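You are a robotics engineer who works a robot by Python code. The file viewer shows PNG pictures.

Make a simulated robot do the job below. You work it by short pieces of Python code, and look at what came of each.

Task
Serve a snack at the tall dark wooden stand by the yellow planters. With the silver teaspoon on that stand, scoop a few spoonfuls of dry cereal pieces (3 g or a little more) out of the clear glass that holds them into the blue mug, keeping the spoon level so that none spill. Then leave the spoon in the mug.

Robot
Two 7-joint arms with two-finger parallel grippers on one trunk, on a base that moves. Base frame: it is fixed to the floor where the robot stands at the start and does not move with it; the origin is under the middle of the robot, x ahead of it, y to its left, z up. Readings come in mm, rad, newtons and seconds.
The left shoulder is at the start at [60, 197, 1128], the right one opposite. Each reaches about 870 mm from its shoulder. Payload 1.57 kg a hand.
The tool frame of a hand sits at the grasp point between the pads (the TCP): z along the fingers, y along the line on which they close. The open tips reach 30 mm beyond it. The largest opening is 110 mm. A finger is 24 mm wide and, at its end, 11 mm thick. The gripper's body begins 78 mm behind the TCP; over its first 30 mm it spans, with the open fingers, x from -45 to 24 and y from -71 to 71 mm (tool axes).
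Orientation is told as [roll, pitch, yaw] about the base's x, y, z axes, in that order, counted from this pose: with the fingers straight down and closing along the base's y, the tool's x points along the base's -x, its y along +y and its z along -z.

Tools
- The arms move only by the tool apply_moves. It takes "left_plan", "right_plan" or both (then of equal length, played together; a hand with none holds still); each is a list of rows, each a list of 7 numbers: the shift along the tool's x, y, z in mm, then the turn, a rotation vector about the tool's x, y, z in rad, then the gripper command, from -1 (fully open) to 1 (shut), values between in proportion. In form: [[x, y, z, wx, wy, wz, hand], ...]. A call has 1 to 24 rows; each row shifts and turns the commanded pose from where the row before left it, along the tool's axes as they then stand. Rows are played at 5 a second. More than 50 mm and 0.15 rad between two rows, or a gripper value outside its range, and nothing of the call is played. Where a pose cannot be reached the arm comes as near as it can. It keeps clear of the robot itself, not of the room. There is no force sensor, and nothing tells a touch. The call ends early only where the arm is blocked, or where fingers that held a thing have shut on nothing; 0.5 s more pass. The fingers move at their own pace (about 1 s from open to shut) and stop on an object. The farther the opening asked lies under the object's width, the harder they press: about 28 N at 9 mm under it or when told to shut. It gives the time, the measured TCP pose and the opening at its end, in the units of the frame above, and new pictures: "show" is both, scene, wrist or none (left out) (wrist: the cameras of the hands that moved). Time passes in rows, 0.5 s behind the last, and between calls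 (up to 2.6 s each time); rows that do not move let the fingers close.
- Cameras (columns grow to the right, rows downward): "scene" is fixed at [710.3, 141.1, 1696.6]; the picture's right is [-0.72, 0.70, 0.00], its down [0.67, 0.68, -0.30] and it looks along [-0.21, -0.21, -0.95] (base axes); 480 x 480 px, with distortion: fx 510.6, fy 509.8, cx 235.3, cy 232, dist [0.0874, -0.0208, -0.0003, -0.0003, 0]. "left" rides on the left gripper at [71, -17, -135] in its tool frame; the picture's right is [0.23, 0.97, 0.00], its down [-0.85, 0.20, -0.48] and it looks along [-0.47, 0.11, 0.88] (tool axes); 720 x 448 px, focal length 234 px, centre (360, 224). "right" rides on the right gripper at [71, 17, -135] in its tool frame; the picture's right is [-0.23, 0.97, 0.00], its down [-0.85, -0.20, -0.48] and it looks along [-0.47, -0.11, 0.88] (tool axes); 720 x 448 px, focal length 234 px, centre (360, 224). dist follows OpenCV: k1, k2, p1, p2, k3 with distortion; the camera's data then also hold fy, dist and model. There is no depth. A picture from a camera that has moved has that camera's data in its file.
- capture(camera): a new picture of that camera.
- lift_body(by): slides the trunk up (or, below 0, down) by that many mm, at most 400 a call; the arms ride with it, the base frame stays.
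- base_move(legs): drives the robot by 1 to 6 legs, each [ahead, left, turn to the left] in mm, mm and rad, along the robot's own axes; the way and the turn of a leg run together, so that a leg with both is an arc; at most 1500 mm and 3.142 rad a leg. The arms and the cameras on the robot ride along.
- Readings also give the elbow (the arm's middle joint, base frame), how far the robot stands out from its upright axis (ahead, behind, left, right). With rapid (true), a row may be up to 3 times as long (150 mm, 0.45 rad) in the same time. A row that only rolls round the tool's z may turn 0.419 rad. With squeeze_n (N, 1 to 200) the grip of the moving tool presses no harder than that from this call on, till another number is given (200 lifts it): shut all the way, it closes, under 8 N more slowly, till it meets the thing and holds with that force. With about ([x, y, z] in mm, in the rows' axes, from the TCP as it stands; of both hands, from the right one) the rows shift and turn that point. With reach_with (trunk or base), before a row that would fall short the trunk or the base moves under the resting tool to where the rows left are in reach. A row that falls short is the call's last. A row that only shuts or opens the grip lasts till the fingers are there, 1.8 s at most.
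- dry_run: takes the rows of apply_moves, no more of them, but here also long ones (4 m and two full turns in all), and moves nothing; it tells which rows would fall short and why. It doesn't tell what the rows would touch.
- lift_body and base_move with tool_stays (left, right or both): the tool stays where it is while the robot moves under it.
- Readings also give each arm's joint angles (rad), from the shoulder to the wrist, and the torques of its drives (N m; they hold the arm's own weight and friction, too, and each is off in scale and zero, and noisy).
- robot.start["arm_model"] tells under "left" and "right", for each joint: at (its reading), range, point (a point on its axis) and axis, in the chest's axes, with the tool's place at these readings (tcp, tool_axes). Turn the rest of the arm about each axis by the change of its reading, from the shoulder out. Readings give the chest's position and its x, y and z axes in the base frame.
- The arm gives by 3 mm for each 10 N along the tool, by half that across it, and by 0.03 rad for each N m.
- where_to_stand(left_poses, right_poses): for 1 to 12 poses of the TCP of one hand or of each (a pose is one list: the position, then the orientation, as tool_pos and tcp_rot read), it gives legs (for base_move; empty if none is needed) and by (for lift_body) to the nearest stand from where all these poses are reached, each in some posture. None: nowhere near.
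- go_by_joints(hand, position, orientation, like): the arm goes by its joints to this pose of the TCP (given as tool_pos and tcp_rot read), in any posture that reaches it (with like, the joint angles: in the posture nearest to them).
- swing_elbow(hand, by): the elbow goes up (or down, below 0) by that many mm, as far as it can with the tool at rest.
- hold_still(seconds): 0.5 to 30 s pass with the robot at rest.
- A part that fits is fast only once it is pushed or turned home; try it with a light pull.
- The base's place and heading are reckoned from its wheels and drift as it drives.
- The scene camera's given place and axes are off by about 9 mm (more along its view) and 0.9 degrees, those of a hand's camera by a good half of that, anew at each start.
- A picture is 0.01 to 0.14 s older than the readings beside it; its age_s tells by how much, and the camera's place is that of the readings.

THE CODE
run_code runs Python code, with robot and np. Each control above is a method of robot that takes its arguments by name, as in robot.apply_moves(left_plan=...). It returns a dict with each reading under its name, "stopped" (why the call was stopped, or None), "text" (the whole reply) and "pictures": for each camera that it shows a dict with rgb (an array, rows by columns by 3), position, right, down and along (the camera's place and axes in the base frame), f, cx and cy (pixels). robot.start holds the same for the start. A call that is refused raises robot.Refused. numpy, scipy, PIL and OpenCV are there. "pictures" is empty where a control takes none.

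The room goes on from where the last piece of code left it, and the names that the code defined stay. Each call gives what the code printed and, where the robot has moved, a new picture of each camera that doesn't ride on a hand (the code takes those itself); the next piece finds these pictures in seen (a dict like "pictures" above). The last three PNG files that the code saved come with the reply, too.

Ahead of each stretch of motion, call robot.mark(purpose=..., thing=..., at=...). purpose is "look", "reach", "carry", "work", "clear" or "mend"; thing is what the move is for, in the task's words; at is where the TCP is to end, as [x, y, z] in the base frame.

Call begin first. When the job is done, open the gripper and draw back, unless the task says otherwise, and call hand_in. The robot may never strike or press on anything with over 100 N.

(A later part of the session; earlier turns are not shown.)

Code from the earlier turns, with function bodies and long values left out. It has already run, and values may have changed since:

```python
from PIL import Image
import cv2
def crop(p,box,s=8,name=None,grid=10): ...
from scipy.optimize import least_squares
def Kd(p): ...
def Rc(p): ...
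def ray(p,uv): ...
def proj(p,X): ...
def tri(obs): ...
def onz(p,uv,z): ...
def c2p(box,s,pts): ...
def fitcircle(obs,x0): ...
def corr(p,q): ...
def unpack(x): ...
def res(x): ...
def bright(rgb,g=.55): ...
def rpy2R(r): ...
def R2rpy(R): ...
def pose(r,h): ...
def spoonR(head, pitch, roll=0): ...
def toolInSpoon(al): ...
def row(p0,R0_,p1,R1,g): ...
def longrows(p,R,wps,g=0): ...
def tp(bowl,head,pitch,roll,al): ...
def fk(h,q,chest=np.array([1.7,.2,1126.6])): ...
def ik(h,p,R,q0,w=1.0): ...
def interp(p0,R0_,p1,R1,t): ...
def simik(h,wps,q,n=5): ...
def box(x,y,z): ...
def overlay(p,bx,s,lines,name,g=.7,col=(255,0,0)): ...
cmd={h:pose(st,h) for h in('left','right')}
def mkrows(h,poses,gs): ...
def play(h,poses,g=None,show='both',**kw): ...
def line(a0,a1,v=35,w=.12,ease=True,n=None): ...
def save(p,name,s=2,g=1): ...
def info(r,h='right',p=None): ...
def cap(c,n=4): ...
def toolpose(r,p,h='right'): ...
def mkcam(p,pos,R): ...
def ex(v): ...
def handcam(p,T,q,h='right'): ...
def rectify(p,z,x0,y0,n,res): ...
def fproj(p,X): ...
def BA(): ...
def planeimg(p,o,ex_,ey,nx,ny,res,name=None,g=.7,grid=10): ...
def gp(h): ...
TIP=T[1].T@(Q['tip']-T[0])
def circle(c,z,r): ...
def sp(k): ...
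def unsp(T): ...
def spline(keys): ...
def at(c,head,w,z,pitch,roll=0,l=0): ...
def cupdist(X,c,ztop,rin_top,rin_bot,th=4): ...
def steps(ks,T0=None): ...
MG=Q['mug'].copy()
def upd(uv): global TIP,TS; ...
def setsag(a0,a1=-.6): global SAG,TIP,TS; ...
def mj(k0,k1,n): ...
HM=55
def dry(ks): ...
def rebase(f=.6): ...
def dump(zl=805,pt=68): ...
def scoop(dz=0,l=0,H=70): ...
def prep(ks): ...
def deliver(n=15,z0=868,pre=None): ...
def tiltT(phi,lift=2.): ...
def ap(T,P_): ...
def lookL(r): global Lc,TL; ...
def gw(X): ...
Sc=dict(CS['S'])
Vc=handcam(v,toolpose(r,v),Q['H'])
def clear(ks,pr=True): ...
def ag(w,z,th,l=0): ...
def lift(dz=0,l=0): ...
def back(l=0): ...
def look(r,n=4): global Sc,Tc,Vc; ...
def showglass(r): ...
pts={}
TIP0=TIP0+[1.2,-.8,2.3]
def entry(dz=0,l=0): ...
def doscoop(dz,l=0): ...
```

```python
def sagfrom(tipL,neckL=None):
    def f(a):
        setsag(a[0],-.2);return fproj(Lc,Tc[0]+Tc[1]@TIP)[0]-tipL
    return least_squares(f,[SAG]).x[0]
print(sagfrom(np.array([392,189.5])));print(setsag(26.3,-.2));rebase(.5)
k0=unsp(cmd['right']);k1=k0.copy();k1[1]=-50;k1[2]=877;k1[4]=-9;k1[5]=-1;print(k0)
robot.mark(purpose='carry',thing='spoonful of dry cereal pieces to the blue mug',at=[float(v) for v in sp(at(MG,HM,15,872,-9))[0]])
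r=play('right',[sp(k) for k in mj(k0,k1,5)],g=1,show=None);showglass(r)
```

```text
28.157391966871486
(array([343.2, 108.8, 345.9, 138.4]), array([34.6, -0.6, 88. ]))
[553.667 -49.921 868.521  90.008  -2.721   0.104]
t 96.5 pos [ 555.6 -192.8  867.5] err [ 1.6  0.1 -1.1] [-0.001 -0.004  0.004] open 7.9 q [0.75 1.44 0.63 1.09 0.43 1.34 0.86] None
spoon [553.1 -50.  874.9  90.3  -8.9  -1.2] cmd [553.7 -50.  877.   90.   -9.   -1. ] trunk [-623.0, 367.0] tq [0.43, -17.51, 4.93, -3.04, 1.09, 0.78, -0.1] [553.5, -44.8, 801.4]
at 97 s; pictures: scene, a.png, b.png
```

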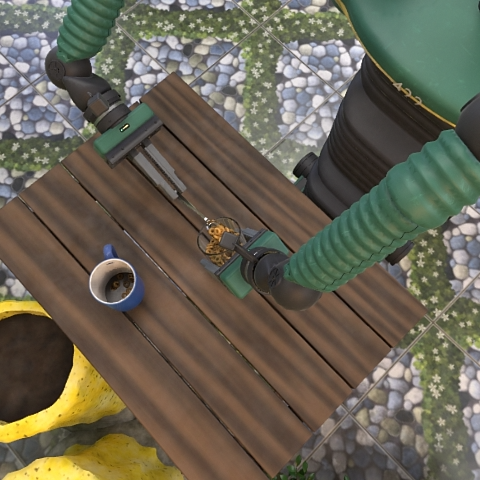

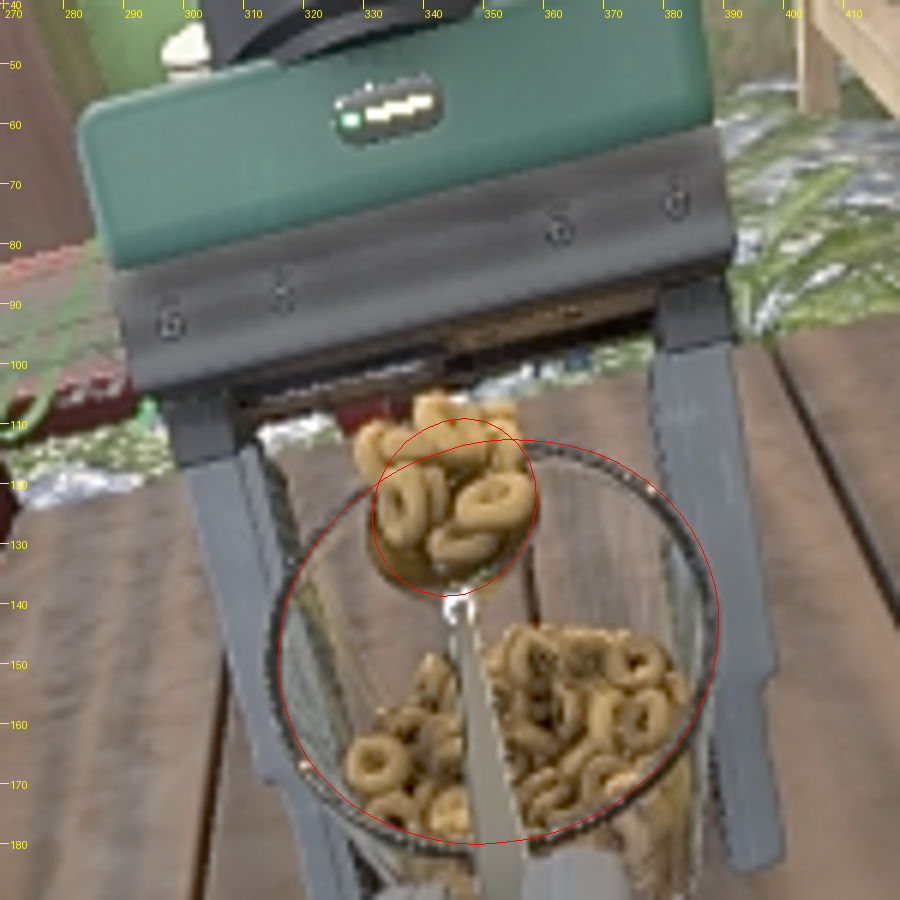

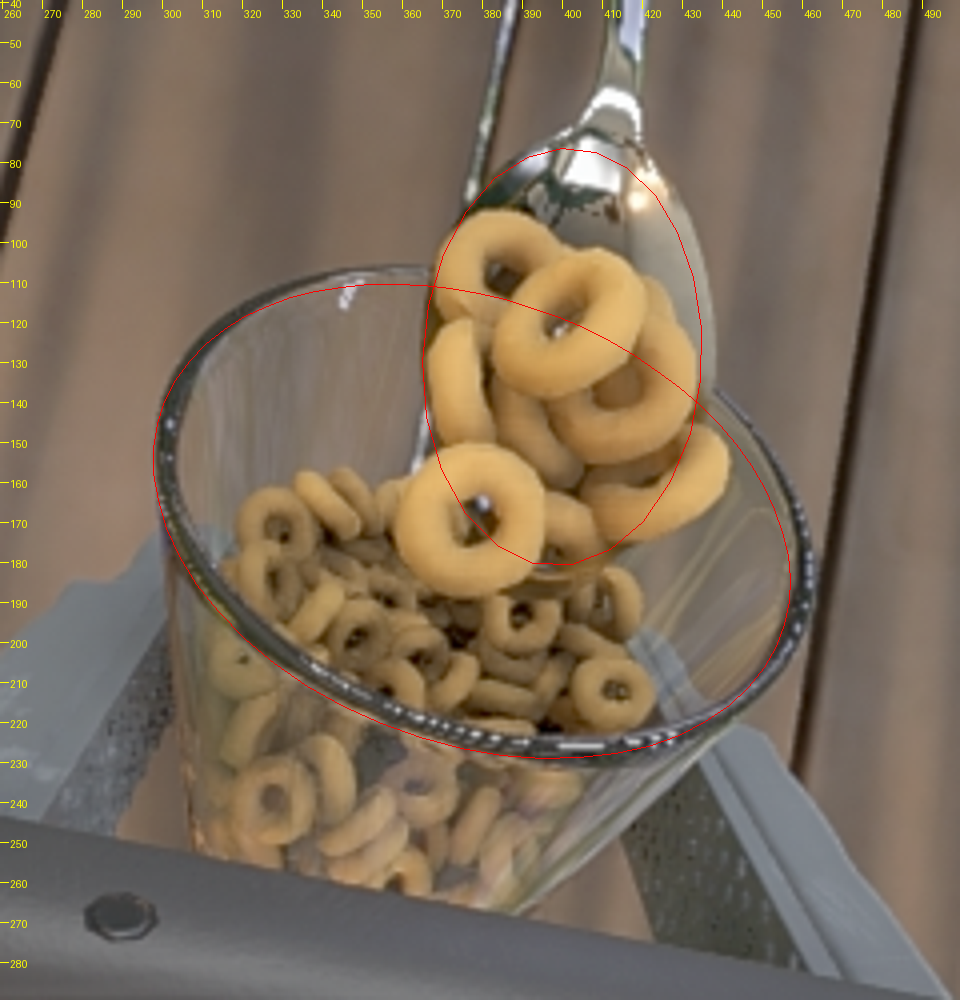

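```python
def deliver(n=20,z0=876,pt=-7):
    k0=unsp(cmd['right']);k1=k0.copy();k1[2]=max(k0[2],z0);k1[4]=pt
    M0=at(MG,HM,14,862-pt*1.1,pt,k1[5])
    ca=np.vstack(([mj(k0,k1,4)] if np.abs(k1-k0).max()>2 else [])+[mj(k1,M0,n)])
    du=spline([(0,M0)]+[(4,dump()[0][1])]+dump(808,64)[1:])
    if not prep(np.vstack([ca,du])): clear(np.vstack([ca,du]));return
    robot.mark(purpose='carry',thing='spoonful of dry cereal pieces to the blue mug',at=[float(v) for v in sp(M0)[0]])
    r=play('right',[sp(k) for k in ca],g=1,show='wrist');a=crop(bright(r['pictures']['right']['rgb'],.7),(290,80,400,190),6)
    if r['stopped'] or np.linalg.norm(cmd['right'][0]-sp(M0)[0])>1: a.save('a.png');return r
    cmd['right']=interp(*cmd['right'],*toolpose(r,r['pictures']['right']),.6)
    robot.mark(purpose='work',thing='tip dry cereal pieces into the blue mug',at=[float(v) for v in sp(du[-1])[0]])
    r=play('right',[sp(k) for k in du],g=1,show=None);ls=look(r)
    a.save('a.png');overlay(Vc,(280,50,410,180),7,ls,'b.png',g=.55);return r
rebase(.4);L9=Lc
r=deliver(n=22,z0=876,pt=-9)
```

```text
37 [13.4  6.7 60.9 29.8] [27 28 28  0] (np.float64(11.42712544940503), np.float64(0.14188700684169597)) every row is in reach
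t 101.2 pos [ 659.9 -240.5  864.9] err [-1.  -0.9  1.4] [-0.005 -0.004  0.004] open 7.9 q [0.87 1.45 0.73 1.23 0.72 0.81 0.87] None
t 105.4 pos [ 724.  -177.2  943.2] err [-0.9 -2.6  1.7] [ 0.004 -0.002 -0.006] open 7.9 q [-0.02  1.11  0.06  0.74 -0.07  1.04  1.22] None
spoon [ 734.6 -125.4  809.    85.7   63.8  -30.9] cmd [ 735.2 -123.9  808.    86.    64.   -31. ] trunk [-623.0, 367.0] tq [0.43, -20.58, 0.03, -6.97, 0.01, -0.35, -0.05] [553.5, -44.4, 801.4]
at 105 s; pictures: scene, a.png, b.png
```

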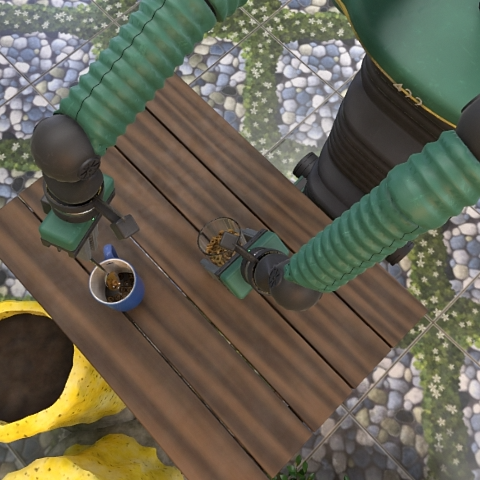

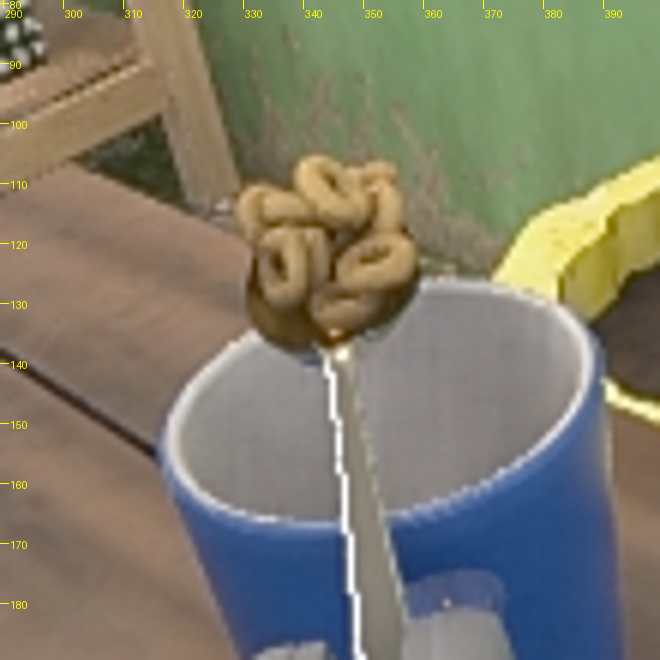

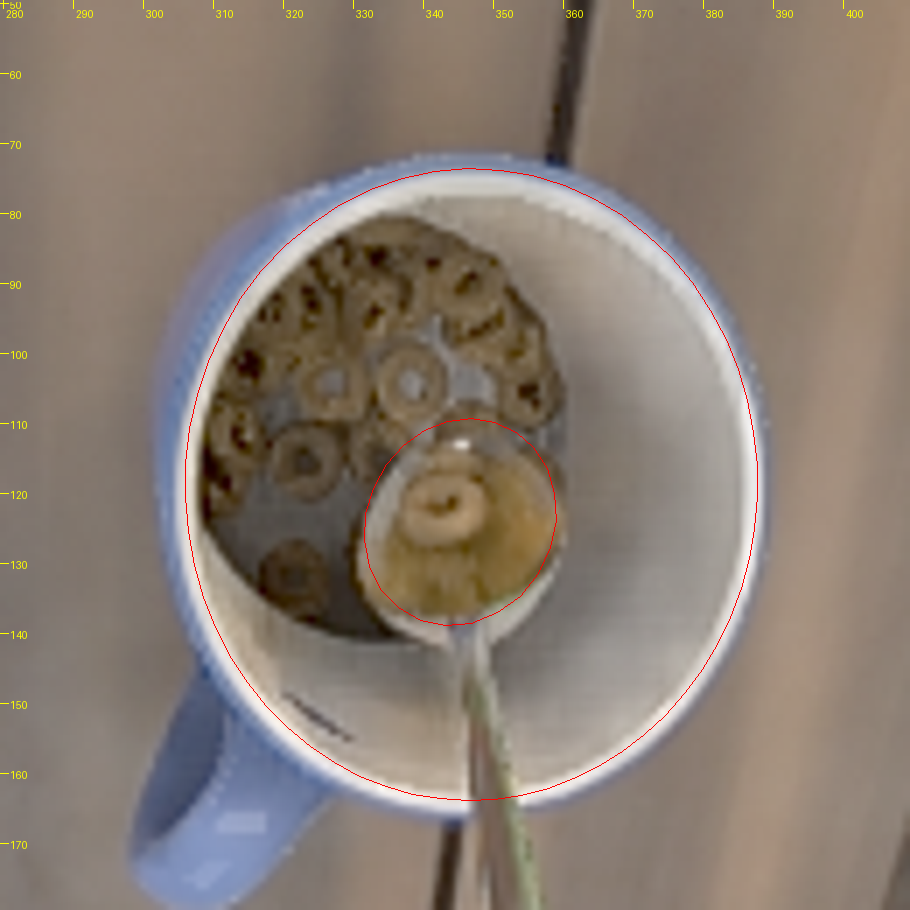

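```python
rebase();setsag(27.5,-.2)
ks=mj(unsp(cmd['right']),at(MG,90,4,802,82,-48),6)
if prep(ks):
    r=play('right',[sp(k) for k in ks],g=1,show=None);ls=look(r);overlay(Vc,(280,50,410,180),7,ls,'b.png',g=.55)
```

```text
6 [19.1 17.  66.8 62. ] [0 0 0 5] (np.float64(8.641821907954197), np.float64(0.11450756110112949)) every row is in reach
t 107.1 pos [ 725.9 -138.7  946.5] err [1.2 1.5 1.7] [ 0.002 -0.    -0.001] open 7.9 q [-0.19  1.05 -0.03  0.9  -0.27  0.9   1.07] None
spoon [ 735.  -128.1  802.9   89.8   81.8  -48.1] cmd [ 734.5 -129.8  802.    90.    82.   -48. ] trunk [-623.0, 367.0] tq [0.46, -19.91, -0.58, -6.92, -0.23, -0.33, -0.09] [553.5, -44.1, 801.4]
at 107 s; pictures: scene, b.png
```

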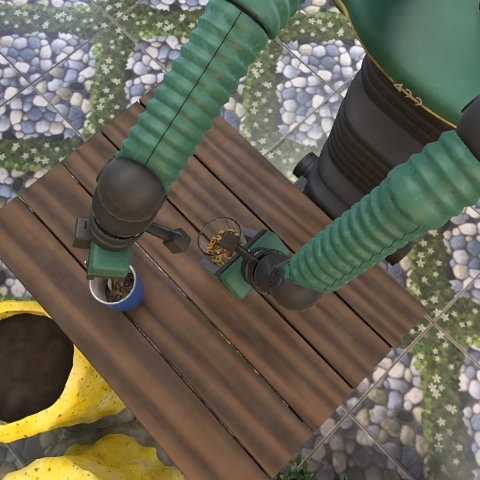

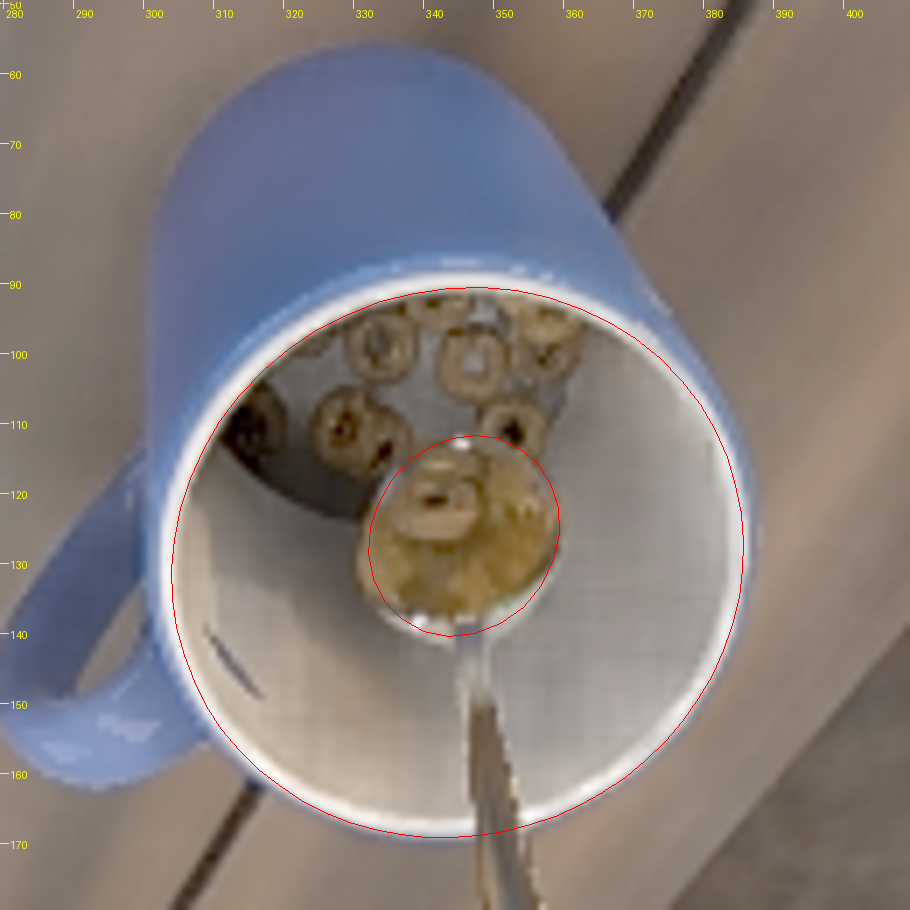

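```python
rebase();setsag(27.8,-.2)
def backsafe(l=0): return [(5,at(MG,88,14,830,58,-22)),(5,at(MG,84,16,864,28,-3)),(2,[715,-110,872,85,22,0]),(5,[592,-95,872,89,22,0]),(3,ag(-10,854,57,l))]
def doscoop(dz,l=0):
    c=spline([(0,unsp(cmd['right']))]+backsafe(l)+entry(dz,l));b=spline([(0,c[-1])]+lift(dz+1,l));a0,a=c[:20],c[20:]
    if not prep(np.vstack([c,b])): clear(np.vstack([c,b]));return
    robot.mark(purpose='carry',thing='silver teaspoon to the clear glass',at=[float(v) for v in sp(a0[-1])[0]])
    r=play('right',[sp(k) for k in a0],g=1,show=None);look(r)
    Image.fromarray(np.hstack([crop(bright(Lc['rgb'],.7),(320,20,480,180),4),crop(bright(Sc['rgb'],.55),(82,250,146,314),10)])).save('c.png')
    if r['stopped'] or np.linalg.norm(cmd['right'][0]-sp(a0[-1])[0])>1: return r
    rebase(.5)
    robot.mark(purpose='work',thing='scoop dry cereal pieces out of the clear glass',at=[float(v) for v in sp(b[-1])[0]])
    r=play('right',[sp(k) for k in a],g=1,show=None)
    if r['stopped'] or np.linalg.norm(cmd['right'][0]-sp(a[-1])[0])>1: return r
    r=play('right',[sp(k) for k in b],g=1,show=None);showglass(r);return r
def lift(dz=0,l=0): return [(2,ag(20,781+dz,55-dz*.45,l*.6)),(3,ag(21,791+dz*.6,49.5-dz*.3,l*.4)),(3,ag(23,802,42.5)),(3,ag(26,815,33)),(3,ag(28,830,24)),(6,ag(32,857,19.5))]
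r=doscoop(-12)
```

```text
52 [ 4.7  4.2 32.8 23.4] [22 31 32 36] (np.float64(27.21984845361905), np.float64(0.14745361702081272)) right hand would fall short: row 2, 3, 4, 5 (row 2: the arm is stretched; short by 17.0 mm and 0.192 rad; another posture of the arm reaches the last pose; with reach_with the robot looks for a place from which the rows are in reach)
[ 735.2 -126.7  807.5   88.3   77.7  -43.4] [19.1 27.3 73.8 76.8]
[ 735.1 -124.3  812.7   88.2   73.1  -37.5] [18.9 27.6 76.8 94.5]
[ 735.  -122.3  818.3   88.2   68.3  -31.9] [ 18.7  28.1  79.7 114. ]
[ 735.  -120.8  824.    88.1   63.2  -26.7] [ 18.9  28.8  82.2 134.8]
[ 735.  -119.9  830.    88.    58.   -22. ] [ 19.3  29.6  84.4 141.9]
[ 735.2 -119.4  836.7   87.5   52.1  -17.5] [ 19.9  30.6  86.5 143.3]
[ 735.4 -119.1  844.    86.5   45.4  -13. ] [ 20.5  32.2  88.3 145.1]
[ 735.8 -118.9  851.5   85.4   38.7   -9. ] [ 22.   34.2  89.6 147.1]
[ 736.1 -118.5  858.3   84.4   32.7   -5.6] [ 24.8  36.4  90.3 149. ]
[ 736.2 -117.9  864.    84.    28.    -3. ] [ 28.   38.5  90.2 150.5]
[ 729.1 -114.6  869.2   84.4   24.    -1. ] [ 29.4  40.7  88.9 144.9]
[ 715. -110.  872.   85.   22.    0.] [ 26.8  41.3  86.5 132.7]
[ 695.8 -106.7  872.    85.7   22.     0. ] [ 24.8  41.3  87.1 116.9]
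[ 669.4 -103.7  872.    86.6   22.     0. ] [34.9 48.8 92.7 97.9]
[ 640.2 -100.9  872.    87.6   22.     0. ] [ 56.3  67.8 103.6  81.6]
[612.9 -98.  872.   88.4  22.    0. ] [ 40.6  74.7 117.6  72.9]
[592. -95. 872.  89.  22.   0.] [ 35.   68.4 129.9  69.9]
[575.  -92.  869.2  89.5  23.3   0. ] [ 33.2  63.9 129.4  67.7]
[560.4 -88.8 862.6  89.8  26.2   0. ] [ 30.5  58.  124.2  66.1]
[554.3 -84.9 854.6  90.   29.    0. ] [ 23.5  50.5 117.1  62.3]
[554.3 -78.6 843.1  90.   31.5   0. ] [ 14.6  38.6 105.5  52.7]
[554.3 -70.6 828.8  90.   33.8   0. ] [ 5.1 23.4 90.5 41.6]
[554.3 -63.4 818.5  90.   35.    0. ] [ 4.7 11.8 78.4 34.1]
[554.3 -57.5 813.   90.   35.2   0. ] [ 7.   7.  70.8 30.1]
[554.3 -52.2 808.7  90.   35.4   0. ] [ 9.4  6.2 64.5 27.3]
[554.3 -47.2 805.3  90.   35.5   0. ] [12.   5.8 59.1 25.6]
[554.3 -42.4 802.4  90.   35.5   0. ] [14.6  5.7 54.3 24.3]
[554.3 -37.8 799.8  90.   35.4   0. ] [17.1  5.6 49.7 24. ]
[554.3 -33.3 797.3  90.   35.1   0. ] [19.5  5.5 45.2 23.4]
[554.3 -29.  795.2  90.   34.6   0. ] [20.4  4.9 41.  23.9]
[554.3 -24.9 793.5  90.   34.    0. ] [19.   4.7 37.  24.1]
[554.3 -21.1 792.2  90.   33.3   0. ] [16.2  4.2 33.4 24.1]
[554.3 -19.4 792.9  90.   32.9   0. ] [14.4  5.  32.8 24. ]
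[554.3 -18.9 794.5  90.   32.    0. ] [13.3  5.1 33.  24.1]
[554.3 -20.  797.6  90.   30.3   0. ] [12.9  5.1 34.6 24.6]
[554.3 -22.4 802.5  90.   27.7   0. ] [13.   4.7 37.4 23.8]
[554.3 -24.8 807.7  90.   24.8   0. ] [13.   4.6 40.5 23.4]
[554.3 -27.1 813.1  90.   21.6   0. ] [12.8  4.8 43.3 23.6]
[554.3 -29.4 818.8  90.   18.    0. ] [12.4  5.2 46.  23.9]
[554.3 -31.3 824.2  90.   14.5   0. ] [11.9  5.7 48.1 24.7]
[554.3 -32.6 828.7  90.   11.3   0. ] [11.1  6.3 49.4 25.5]
[554.3 -33.6 832.8  90.    8.1   0. ] [10.2  6.5 50.1 26.2]
[554.3 -34.8 837.1  90.    5.    0. ] [ 9.5  7.2 51.  27. ]
[554.3 -36.4 841.7  90.    1.6   0. ] [ 8.9  8.1 52.  28.6]
[554.3 -38.2 846.6  90.   -1.8   0. ] [ 8.6  9.2 53.2 30.5]
[554.3 -40.  851.2  90.   -4.    0. ] [ 8.2 11.6 54.9 32.4]
[554.3 -41.7 855.7  90.   -5.2   0. ] [ 7.8 15.  57.2 31.5]
[554.3 -43.3 860.2  90.   -6.3   0. ] [ 7.3 18.4 59.2 29.5]
[554.3 -44.8 864.5  90.   -7.2   0. ] [ 8.  22.  61.4 28.2]
[554.3 -46.3 868.8  90.   -7.9   0. ] [10.8 25.8 63.5 27.6]
[554.3 -47.8 872.9  90.   -8.3   0. ] [14.3 29.7 65.8 27.8]
[554.3 -49.2 877.   90.   -8.5   0. ] [18.2 33.8 68.2 28.5]
at 107 s; pictures: scene
```

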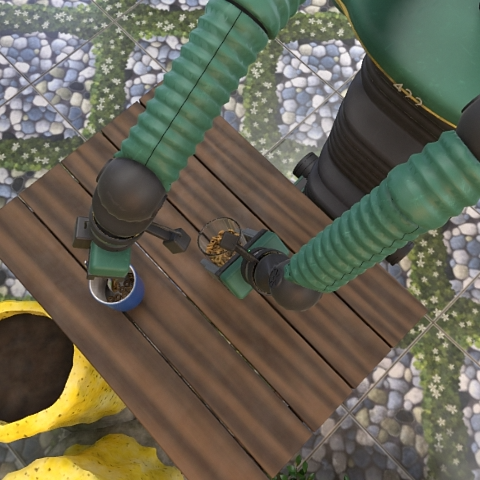

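```python
def backsafe(l=0): return [(4,at(MG,82,13,824,60,-30)),(5,at(MG,66,16,862,28,-9)),(2,[715,-110,872,68,22,-3]),(5,[592,-95,872,85,22,0]),(4,ag(-10,854,57,l))]
r=doscoop(-12)
```

```text
52 [ 4.7  4.2 32.8 23.4] [22 31 32 36] (np.float64(19.939677282946295), np.float64(0.18861785835970554)) every row is in reach
[ 735.4 -126.4  807.1   87.2   76.9  -44.5] [19.  26.7 72.8 78.2]
[ 735.6 -124.   812.3   85.8   71.4  -39.5] [18.7 26.4 75.  96.3]
[ 736.  -122.1  817.9   84.    65.8  -34.6] [ 18.6  26.3  77.2 115.9]
[ 736.3 -121.   824.    82.    60.   -30. ] [ 19.1  26.1  79.1 136.5]
[ 737.1 -120.5  831.    79.    53.5  -25.5] [ 19.8  26.5  81.2 143. ]
[ 738.3 -120.3  839.1   74.9   46.3  -21. ] [ 20.3  27.9  83.6 145. ]
[ 739.6 -120.1  847.4   70.6   39.2  -16.7] [ 21.   30.3  85.6 147.1]
[ 740.6 -119.8  855.3   67.3   32.9  -12.6] [ 23.2  33.2  87.1 149.2]
[ 741.  -119.2  862.    66.    28.    -9. ] [ 26.6  36.2  88.2 150.9]
[ 732.1 -115.4  868.5   66.6   24.    -5.4] [ 29.   39.2  90.  144. ]
[ 715. -110.  872.   68.   22.   -3.] [ 25.6  41.2  91.9 129.8]
[ 693.9 -106.5  872.    70.4   22.    -2. ] [ 25.7  43.8  96.4 113.2]
[ 666.4 -103.3  872.    74.2   22.    -1.1] [ 39.2  56.2 104.8  94.6]
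[ 637.1 -100.5  872.    78.4   22.    -0.5] [ 54.   75.9 115.9  79.6]
[610.8 -97.7 872.   82.3  22.   -0.1] [ 39.4  72.1 127.3  72.4]
[592. -95. 872.  85.  22.   0.] [ 35.   67.7 131.9  69.9]
[578.6 -92.6 870.5  86.8  22.7   0. ] [ 33.9  64.9 129.8  68.2]
[566.4 -90.5 866.6  88.4  24.6   0. ] [ 33.   61.3 127.   67.4]
[557.6 -88.1 861.   89.6  26.9   0. ] [ 29.2  56.6 122.8  66. ]
[554.3 -84.9 854.6  90.   29.    0. ] [ 23.5  50.5 117.1  62.3]
[554.3 -78.9 843.7  90.   31.3   0. ] [ 15.   39.2 106.1  53.2]
[554.3 -70.8 829.1  90.   33.8   0. ] [ 5.2 23.7 90.8 41.8]
[554.3 -63.4 818.5  90.   35.    0. ] [ 4.7 11.8 78.4 34.1]
[554.3 -57.5 813.   90.   35.2   0. ] [ 7.   7.  70.8 30.1]
[554.3 -52.2 808.7  90.   35.4   0. ] [ 9.4  6.2 64.5 27.3]
[554.3 -47.2 805.3  90.   35.5   0. ] [12.   5.8 59.1 25.6]
[554.3 -42.4 802.4  90.   35.5   0. ] [14.6  5.7 54.3 24.3]
[554.3 -37.8 799.8  90.   35.4   0. ] [17.1  5.6 49.7 24. ]
[554.3 -33.3 797.3  90.   35.1   0. ] [19.5  5.5 45.2 23.4]
[554.3 -29.  795.2  90.   34.6   0. ] [20.4  4.9 41.  23.9]
[554.3 -24.9 793.5  90.   34.    0. ] [19.   4.7 37.  24.1]
[554.3 -21.1 792.2  90.   33.3   0. ] [16.2  4.2 33.4 24.1]
[554.3 -19.4 792.9  90.   32.9   0. ] [14.4  5.  32.8 24. ]
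[554.3 -18.9 794.5  90.   32.    0. ] [13.3  5.1 33.  24.1]
[554.3 -20.  797.6  90.   30.3   0. ] [12.9  5.1 34.6 24.6]
[554.3 -22.4 802.5  90.   27.7   0. ] [13.   4.7 37.4 23.8]
[554.3 -24.8 807.7  90.   24.8   0. ] [13.   4.6 40.5 23.4]
[554.3 -27.1 813.1  90.   21.6   0. ] [12.8  4.8 43.3 23.6]
[554.3 -29.4 818.8  90.   18.    0. ] [12.4  5.2 46.  23.9]
[554.3 -31.3 824.2  90.   14.5   0. ] [11.9  5.7 48.1 24.7]
[554.3 -32.6 828.7  90.   11.3   0. ] [11.1  6.3 49.4 25.5]
[554.3 -33.6 832.8  90.    8.1   0. ] [10.2  6.5 50.1 26.2]
[554.3 -34.8 837.1  90.    5.    0. ] [ 9.5  7.2 51.  27. ]
[554.3 -36.4 841.7  90.    1.6   0. ] [ 8.9  8.1 52.  28.6]
[554.3 -38.2 846.6  90.   -1.8   0. ] [ 8.6  9.2 53.2 30.5]
[554.3 -40.  851.2  90.   -4.    0. ] [ 8.2 11.6 54.9 32.4]
[554.3 -41.7 855.7  90.   -5.2   0. ] [ 7.8 15.  57.2 31.5]
[554.3 -43.3 860.2  90.   -6.3   0. ] [ 7.3 18.4 59.2 29.5]
[554.3 -44.8 864.5  90.   -7.2   0. ] [ 8.  22.  61.4 28.2]
[554.3 -46.3 868.8  90.   -7.9   0. ] [10.8 25.8 63.5 27.6]
[554.3 -47.8 872.9  90.   -8.3   0. ] [14.3 29.7 65.8 27.8]
[554.3 -49.2 877.   90.   -8.5   0. ] [18.2 33.8 68.2 28.5]
at 107 s; pictures: scene
```

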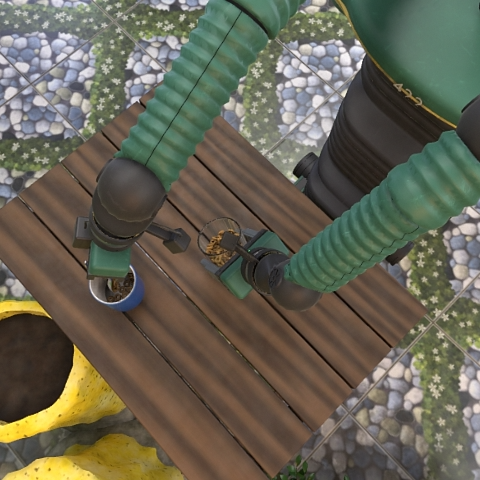

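```python
def backsafe(l=0): return [(4,at(MG,82,13,824,60,-30)),(7,at(MG,66,16,862,28,-9)),(2,[715,-110,872,68,22,-3]),(5,[592,-95,872,85,22,0]),(3,ag(-10,854,57,l))]
def doscoop(dz,l=0,bk=None):
    bk=(bk or backsafe)(l);n=sum(k[0] for k in bk)
    c=spline([(0,unsp(cmd['right']))]+bk+entry(dz,l));b=spline([(0,c[-1])]+lift(dz+1,l));a0,a=c[:n],c[n:]
    if not prep(np.vstack([c,b])): return
    robot.mark(purpose='carry',thing='silver teaspoon to the clear glass',at=[float(v) for v in sp(a0[-1])[0]])
    r=play('right',[sp(k) for k in a0],g=1,show=None);look(r,3)
    Image.fromarray(np.hstack([crop(bright(Lc['rgb'],.7),(320,20,480,180),4),crop(bright(Sc['rgb'],.55),(82,250,146,314),10)])).save('c.png')
    if r['stopped'] or np.linalg.norm(cmd['right'][0]-sp(a0[-1])[0])>1: return r
    rebase(.5)
    robot.mark(purpose='work',thing='scoop dry cereal pieces out of the clear glass',at=[float(v) for v in sp(b[-1])[0]])
    r=play('right',[sp(k) for k in a],g=1,show=None)
    if r['stopped'] or np.linalg.norm(cmd['right'][0]-sp(a[-1])[0])>1: return r
    r=play('right',[sp(k) for k in b],g=1,show=None);showglass(r);return r
r=doscoop(-12)
```

```text
53 [ 4.7  4.2 32.8 23.4] [23 32 33 37] (np.float64(19.471290833811036), np.float64(0.15700035789184477)) every row is in reach
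at 107 s; pictures: scene
```

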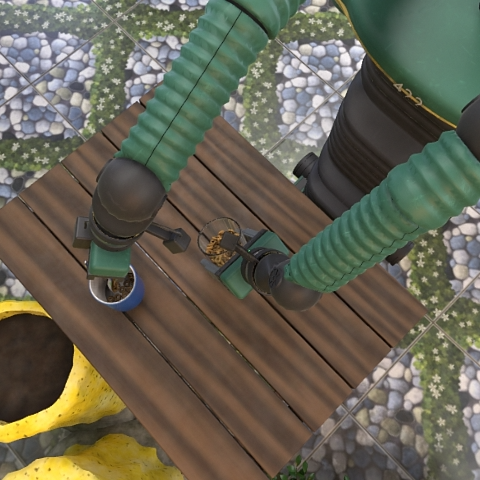

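```python
def backsafe(l=0): return [(5,at(MG,82,13,824,60,-30)),(7,at(MG,66,16,862,28,-9)),(2,[715,-110,872,68,22,-3]),(5,[592,-95,872,85,22,0]),(3,ag(-10,854,57,l))]
r=doscoop(-12)
```

```text
54 [ 4.7  4.2 32.8 23.4] [24 33 34 38] (np.float64(19.471290833811036), np.float64(0.13074152831791014)) every row is in reach
t 112.7 pos [ 556.  -202.8  936.2] err [1.2 0.4 0.4] [ 0.004 -0.001 -0.002] open 7.9 q [0.53 0.87 0.39 1.44 0.32 1.05 1.13] None
spoon [554.8 -84.1 854.5  89.9  28.9  -0.1] cmd [554.3 -84.9 854.6  90.   29.   -0. ] trunk [-623.0, 367.0] tq [-0.42, -16.5, 2.63, -5.29, 0.65, 0.33, -0.01] [553.5, -44.8, 801.4]
t 116.2 pos [ 555.  -134.9  884.2] err [ 0.2 -1.8  2.1] [-0.005 -0.001  0.004] open 7.9 q [0.37 0.91 0.37 1.53 0.3  0.83 1.23] None
t 120.5 pos [ 557.1 -195.8  869.4] err [ 2.3 -3.3  0.1] [-0.007 -0.     0.005] open 7.9 q [0.73 1.45 0.59 1.05 0.47 1.38 0.87] None
spoon [555.3 -51.3 875.8  90.2  -8.1   0. ] cmd [554.3 -49.2 877.   90.   -8.5   0. ] trunk [-623.0, 367.0] tq [-0.03, -17.07, 4.6, -3.78, 1.01, 0.98, 0.02] [553.4, -44.8, 801.5]
at 121 s; pictures: scene, c.png, a.png, b.png
```

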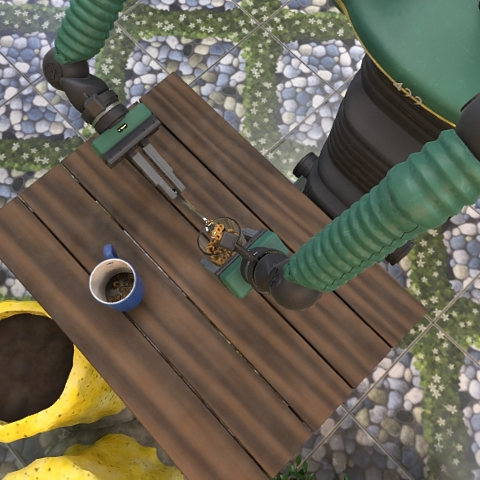

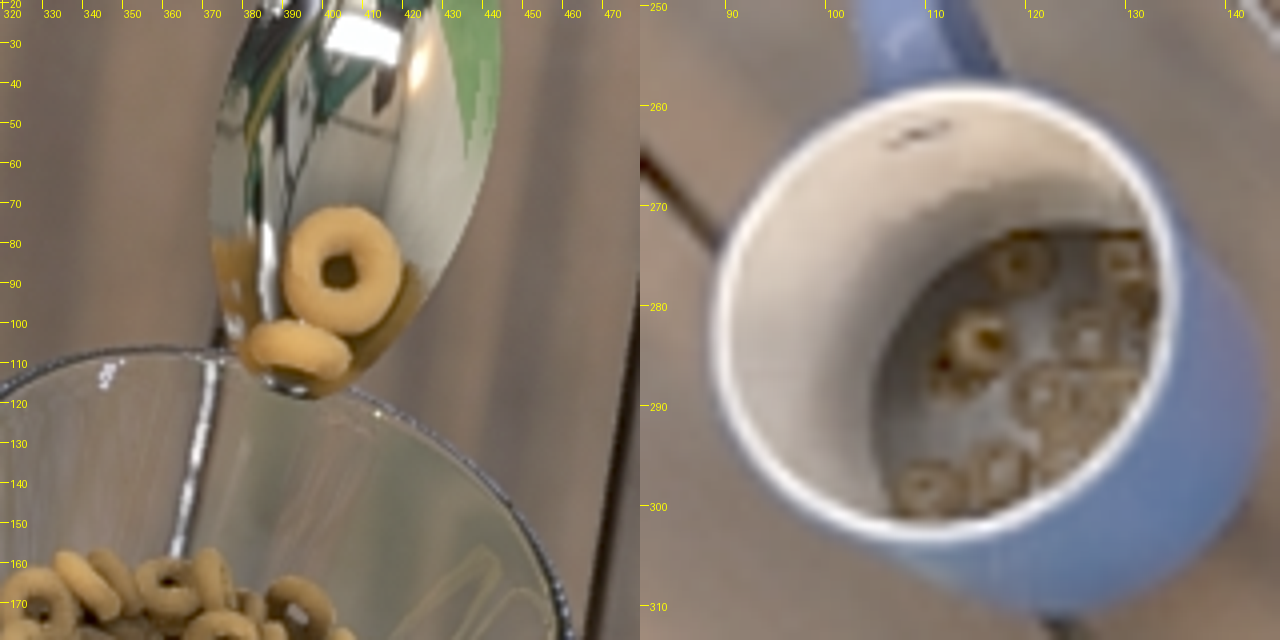

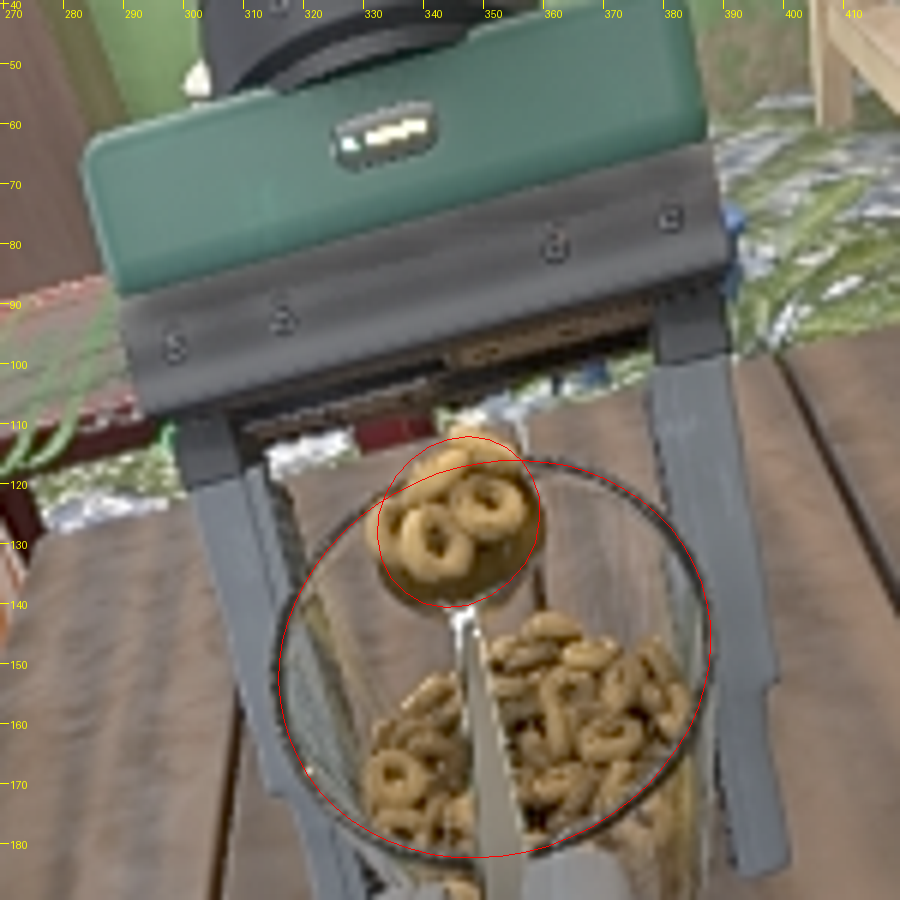

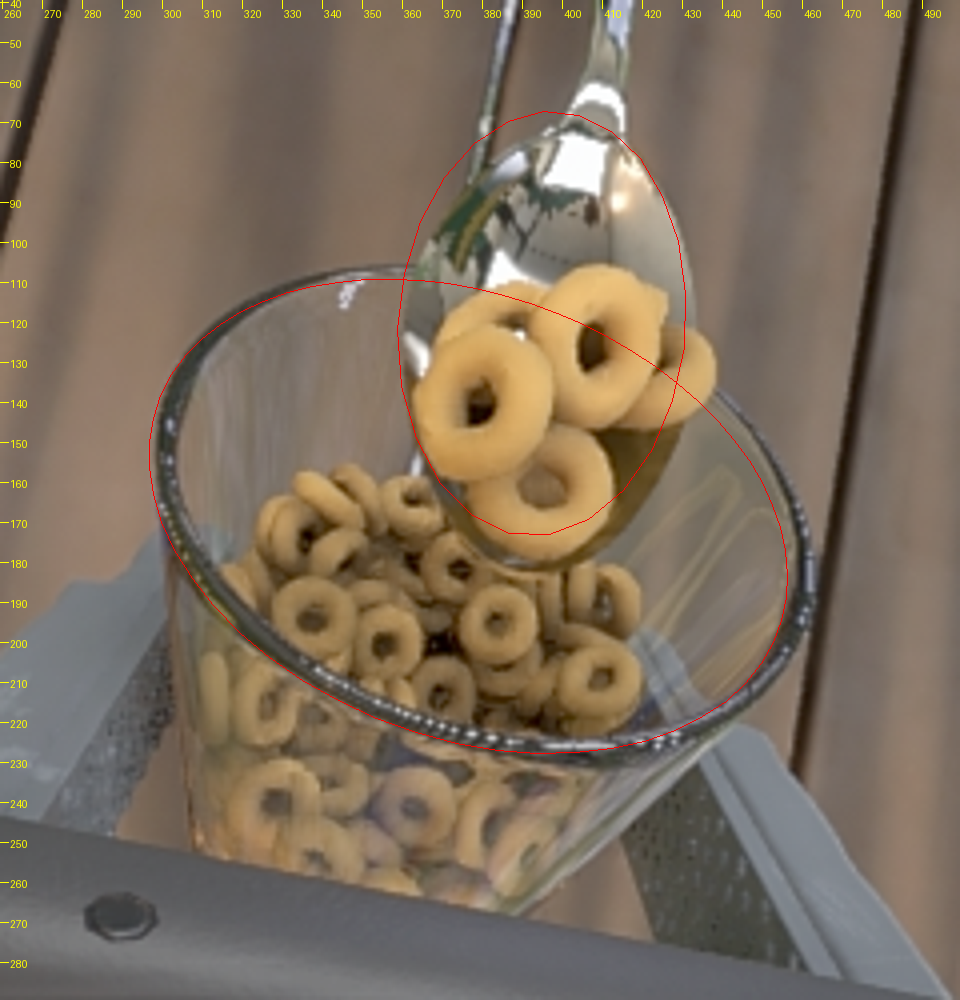

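```python
setsag(28.8,-.2);rebase(.5);L10=Lc
r=deliver(n=19,z0=874,pt=-7.3)
```

```text
34 [12.8  6.7 61.7 29.9] [13 25 25  0] (np.float64(11.511277285517217), np.float64(0.14169204187753476)) every row is in reach
t 124.8 pos [ 662.3 -242.6  867. ] err [ 1.7 -2.2  2. ] [-0.001 -0.002  0.002] open 7.9 q [0.85 1.44 0.69 1.2  0.77 0.85 0.87] None
t 128.7 pos [ 725.6 -175.6  940.9] err [ 0.3 -0.1 -0.9] [ 0.003  0.005 -0.005] open 7.9 q [-0.    1.15  0.05  0.67 -0.02  1.09  1.18] None
spoon [ 734.7 -123.1  806.3   86.2   63.9  -30.5] cmd [ 735.2 -123.9  808.    86.    64.   -31. ] trunk [-623.0, 367.0] tq [0.43, -20.45, 0.23, -6.88, 0.09, -0.28, -0.1] [553.5, -44.4, 801.4]
at 129 s; pictures: scene, a.png, b.png
```

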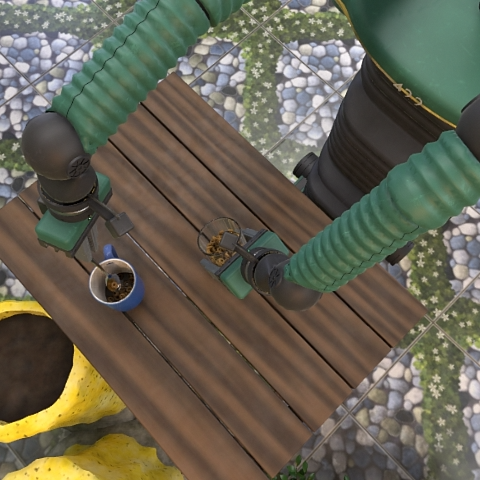

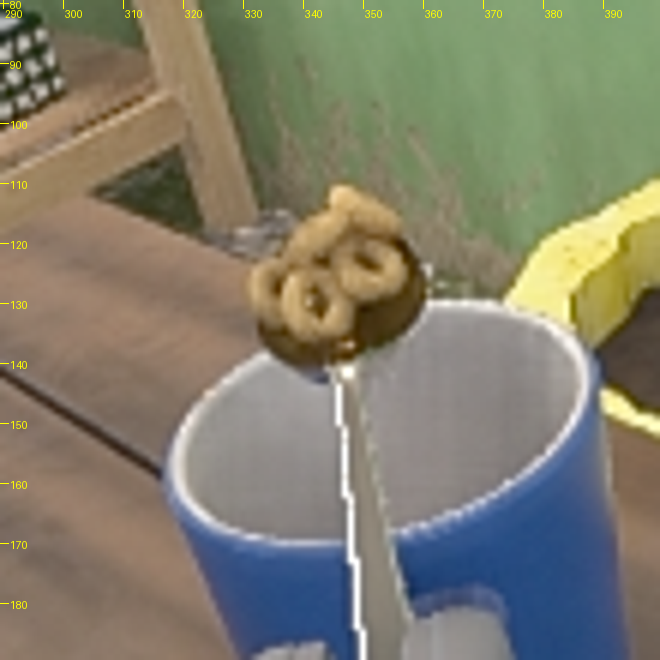

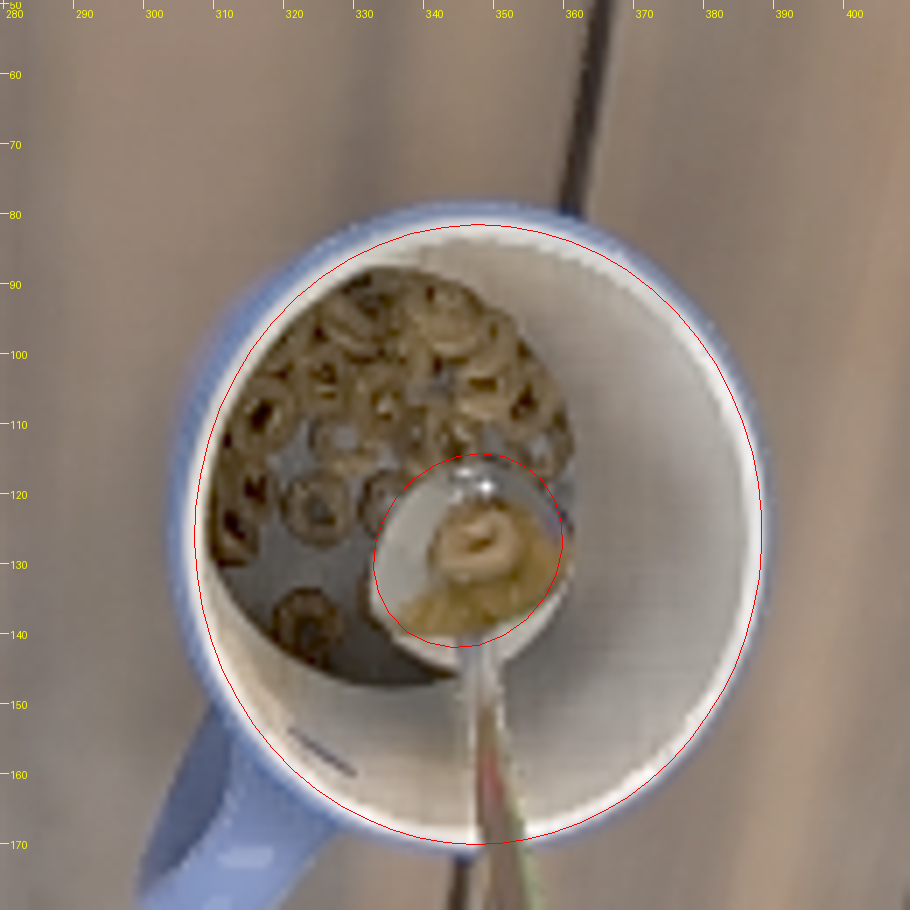

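```python
setsag(30,-.2);rebase(.6)
def bk2(l=0): return [(3,at(MG,81,13,825,57,-27)),(6,at(MG,66,16,862,28,-9)),(2,[715,-110,872,68,22,-3]),(5,[592,-95,872,85,22,0]),(3,ag(-10,854,57,l))]
r=doscoop(-13,-3,bk2)
```

```text
51 [ 4.5  3.9 32.2 20.6] [21 30 31 27] (np.float64(19.641119172403293), np.float64(0.14165698359805537)) every row is in reach
t 133.7 pos [ 557.6 -205.   935.5] err [-0.2 -0.9  0. ] [ 0.002 -0.002  0.005] open 7.9 q [0.55 0.89 0.39 1.42 0.35 1.08 1.1 ] None
spoon [556.1 -85.  854.9  90.2  29.   -0.1] cmd [557.3 -84.9 854.6  90.   29.    0. ] trunk [-623.0, 367.0] tq [-0.05, -16.2, 2.75, -5.11, 0.79, 0.3, -0.09] [553.5, -44.8, 801.3]
t 136.9 pos [ 557.5 -133.7  881.2] err [ 0.3 -0.8 -0.5] [-0.002 -0.002  0.001] open 7.9 q [0.37 0.93 0.37 1.51 0.33 0.85 1.2 ] None
t 141.4 pos [ 555.6 -195.4  868.6] err [ 0.8 -2.4  0.1] [-0.001  0.003  0.004] open 7.9 q [0.72 1.47 0.56 1.03 0.52 1.42 0.85] None
spoon [554.  -50.6 877.2  90.1  -8.4   0.2] cmd [554.3 -49.2 877.   90.   -8.5   0. ] trunk [-623.0, 367.0] tq [-0.36, -17.67, 4.6, -3.19, 1.04, 0.89, -0.03] [553.4, -44.8, 801.4]
at 141 s; pictures: scene, c.png, a.png, b.png
```

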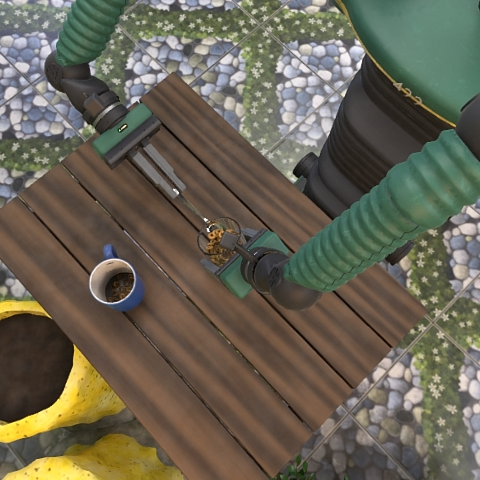

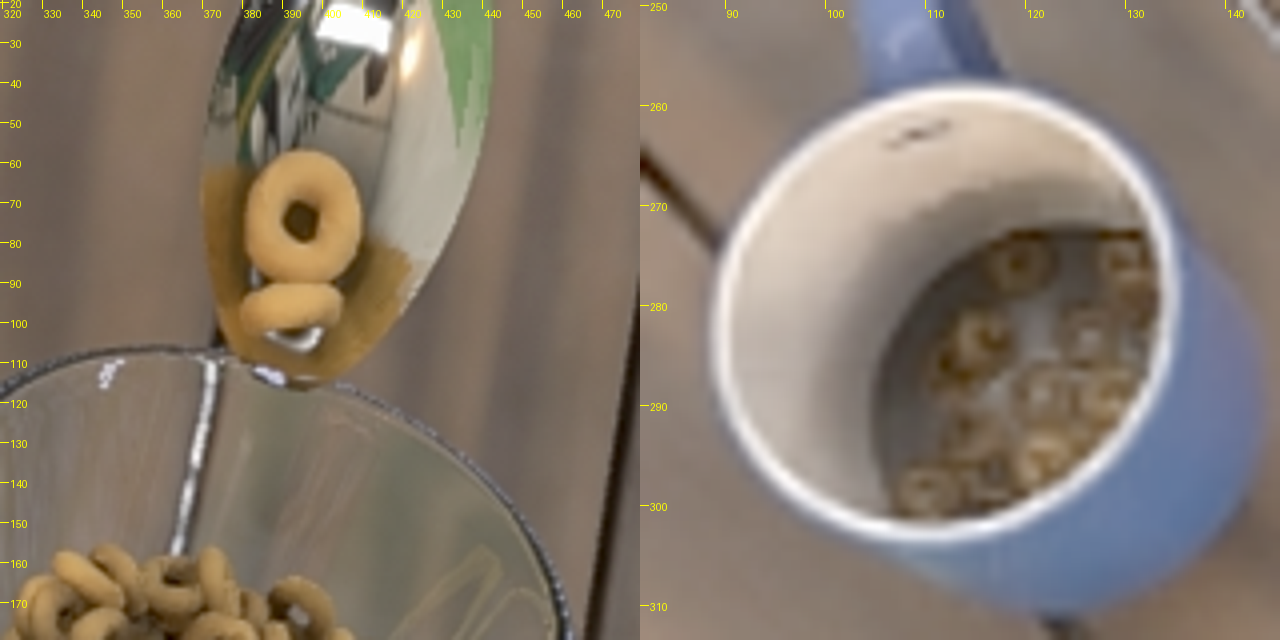

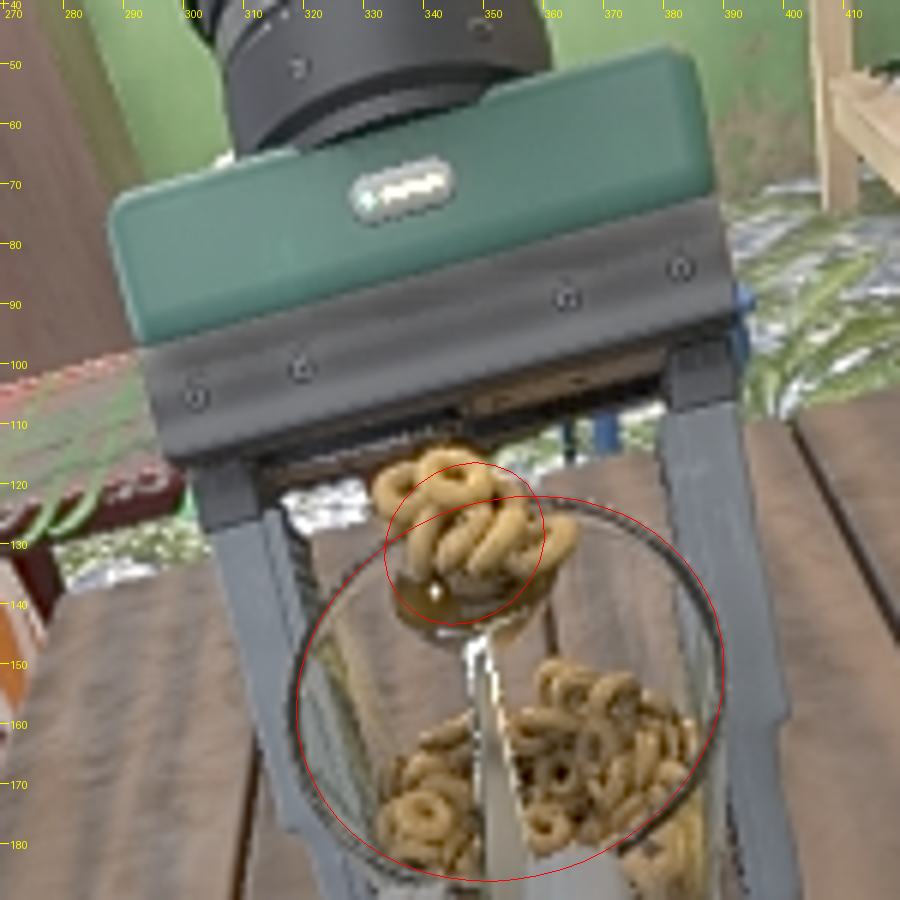

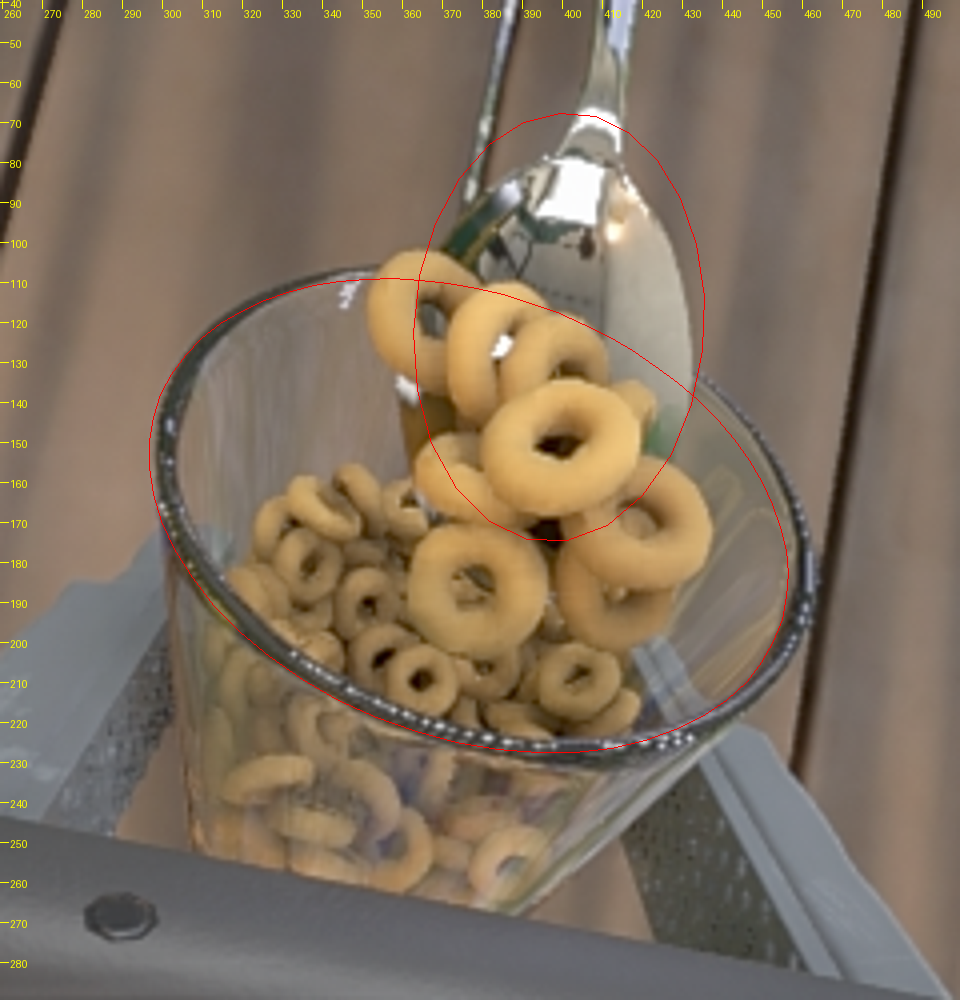

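```python
La=Lc;Va=Vc
r=robot.hold_still(seconds=2);look(r)
ims=[crop(bright(p['rgb'],.9),(340,85,450,215),6) for p in(La,Lc)]
Image.fromarray(np.hstack(ims)).save('a.png')
g0,g1=[cv2.cvtColor(p['rgb'],cv2.COLOR_RGB2GRAY) for p in(La,Lc)]
p0=np.array([[379,187],[414,192],[420,170],[367,119],[399,151],[405,80]],np.float32)
print(cv2.calcOpticalFlowPyrLK(g0,g1,p0,None,winSize=(25,25))[0]-p0)
crop(bright(Vc['rgb'],.9),(320,100,375,155),14,'b.png')
```

```text
spoon [554.  -50.4 877.   90.1  -8.4   0.2] cmd [554.3 -49.2 877.   90.   -8.5   0. ] trunk [-623.0, 367.0] tq [0.12, -17.67, 4.08, -3.32, 1.05, 0.94, -0.04] [553.5, -44.8, 801.4]
[[ 0.071  0.791]
 [-0.156  0.507]
 [-0.141  0.968]
 [ 0.01   0.816]
 [-0.121  0.938]
 [-0.06   0.887]]
at 143 s; pictures: scene, a.png, b.png
```

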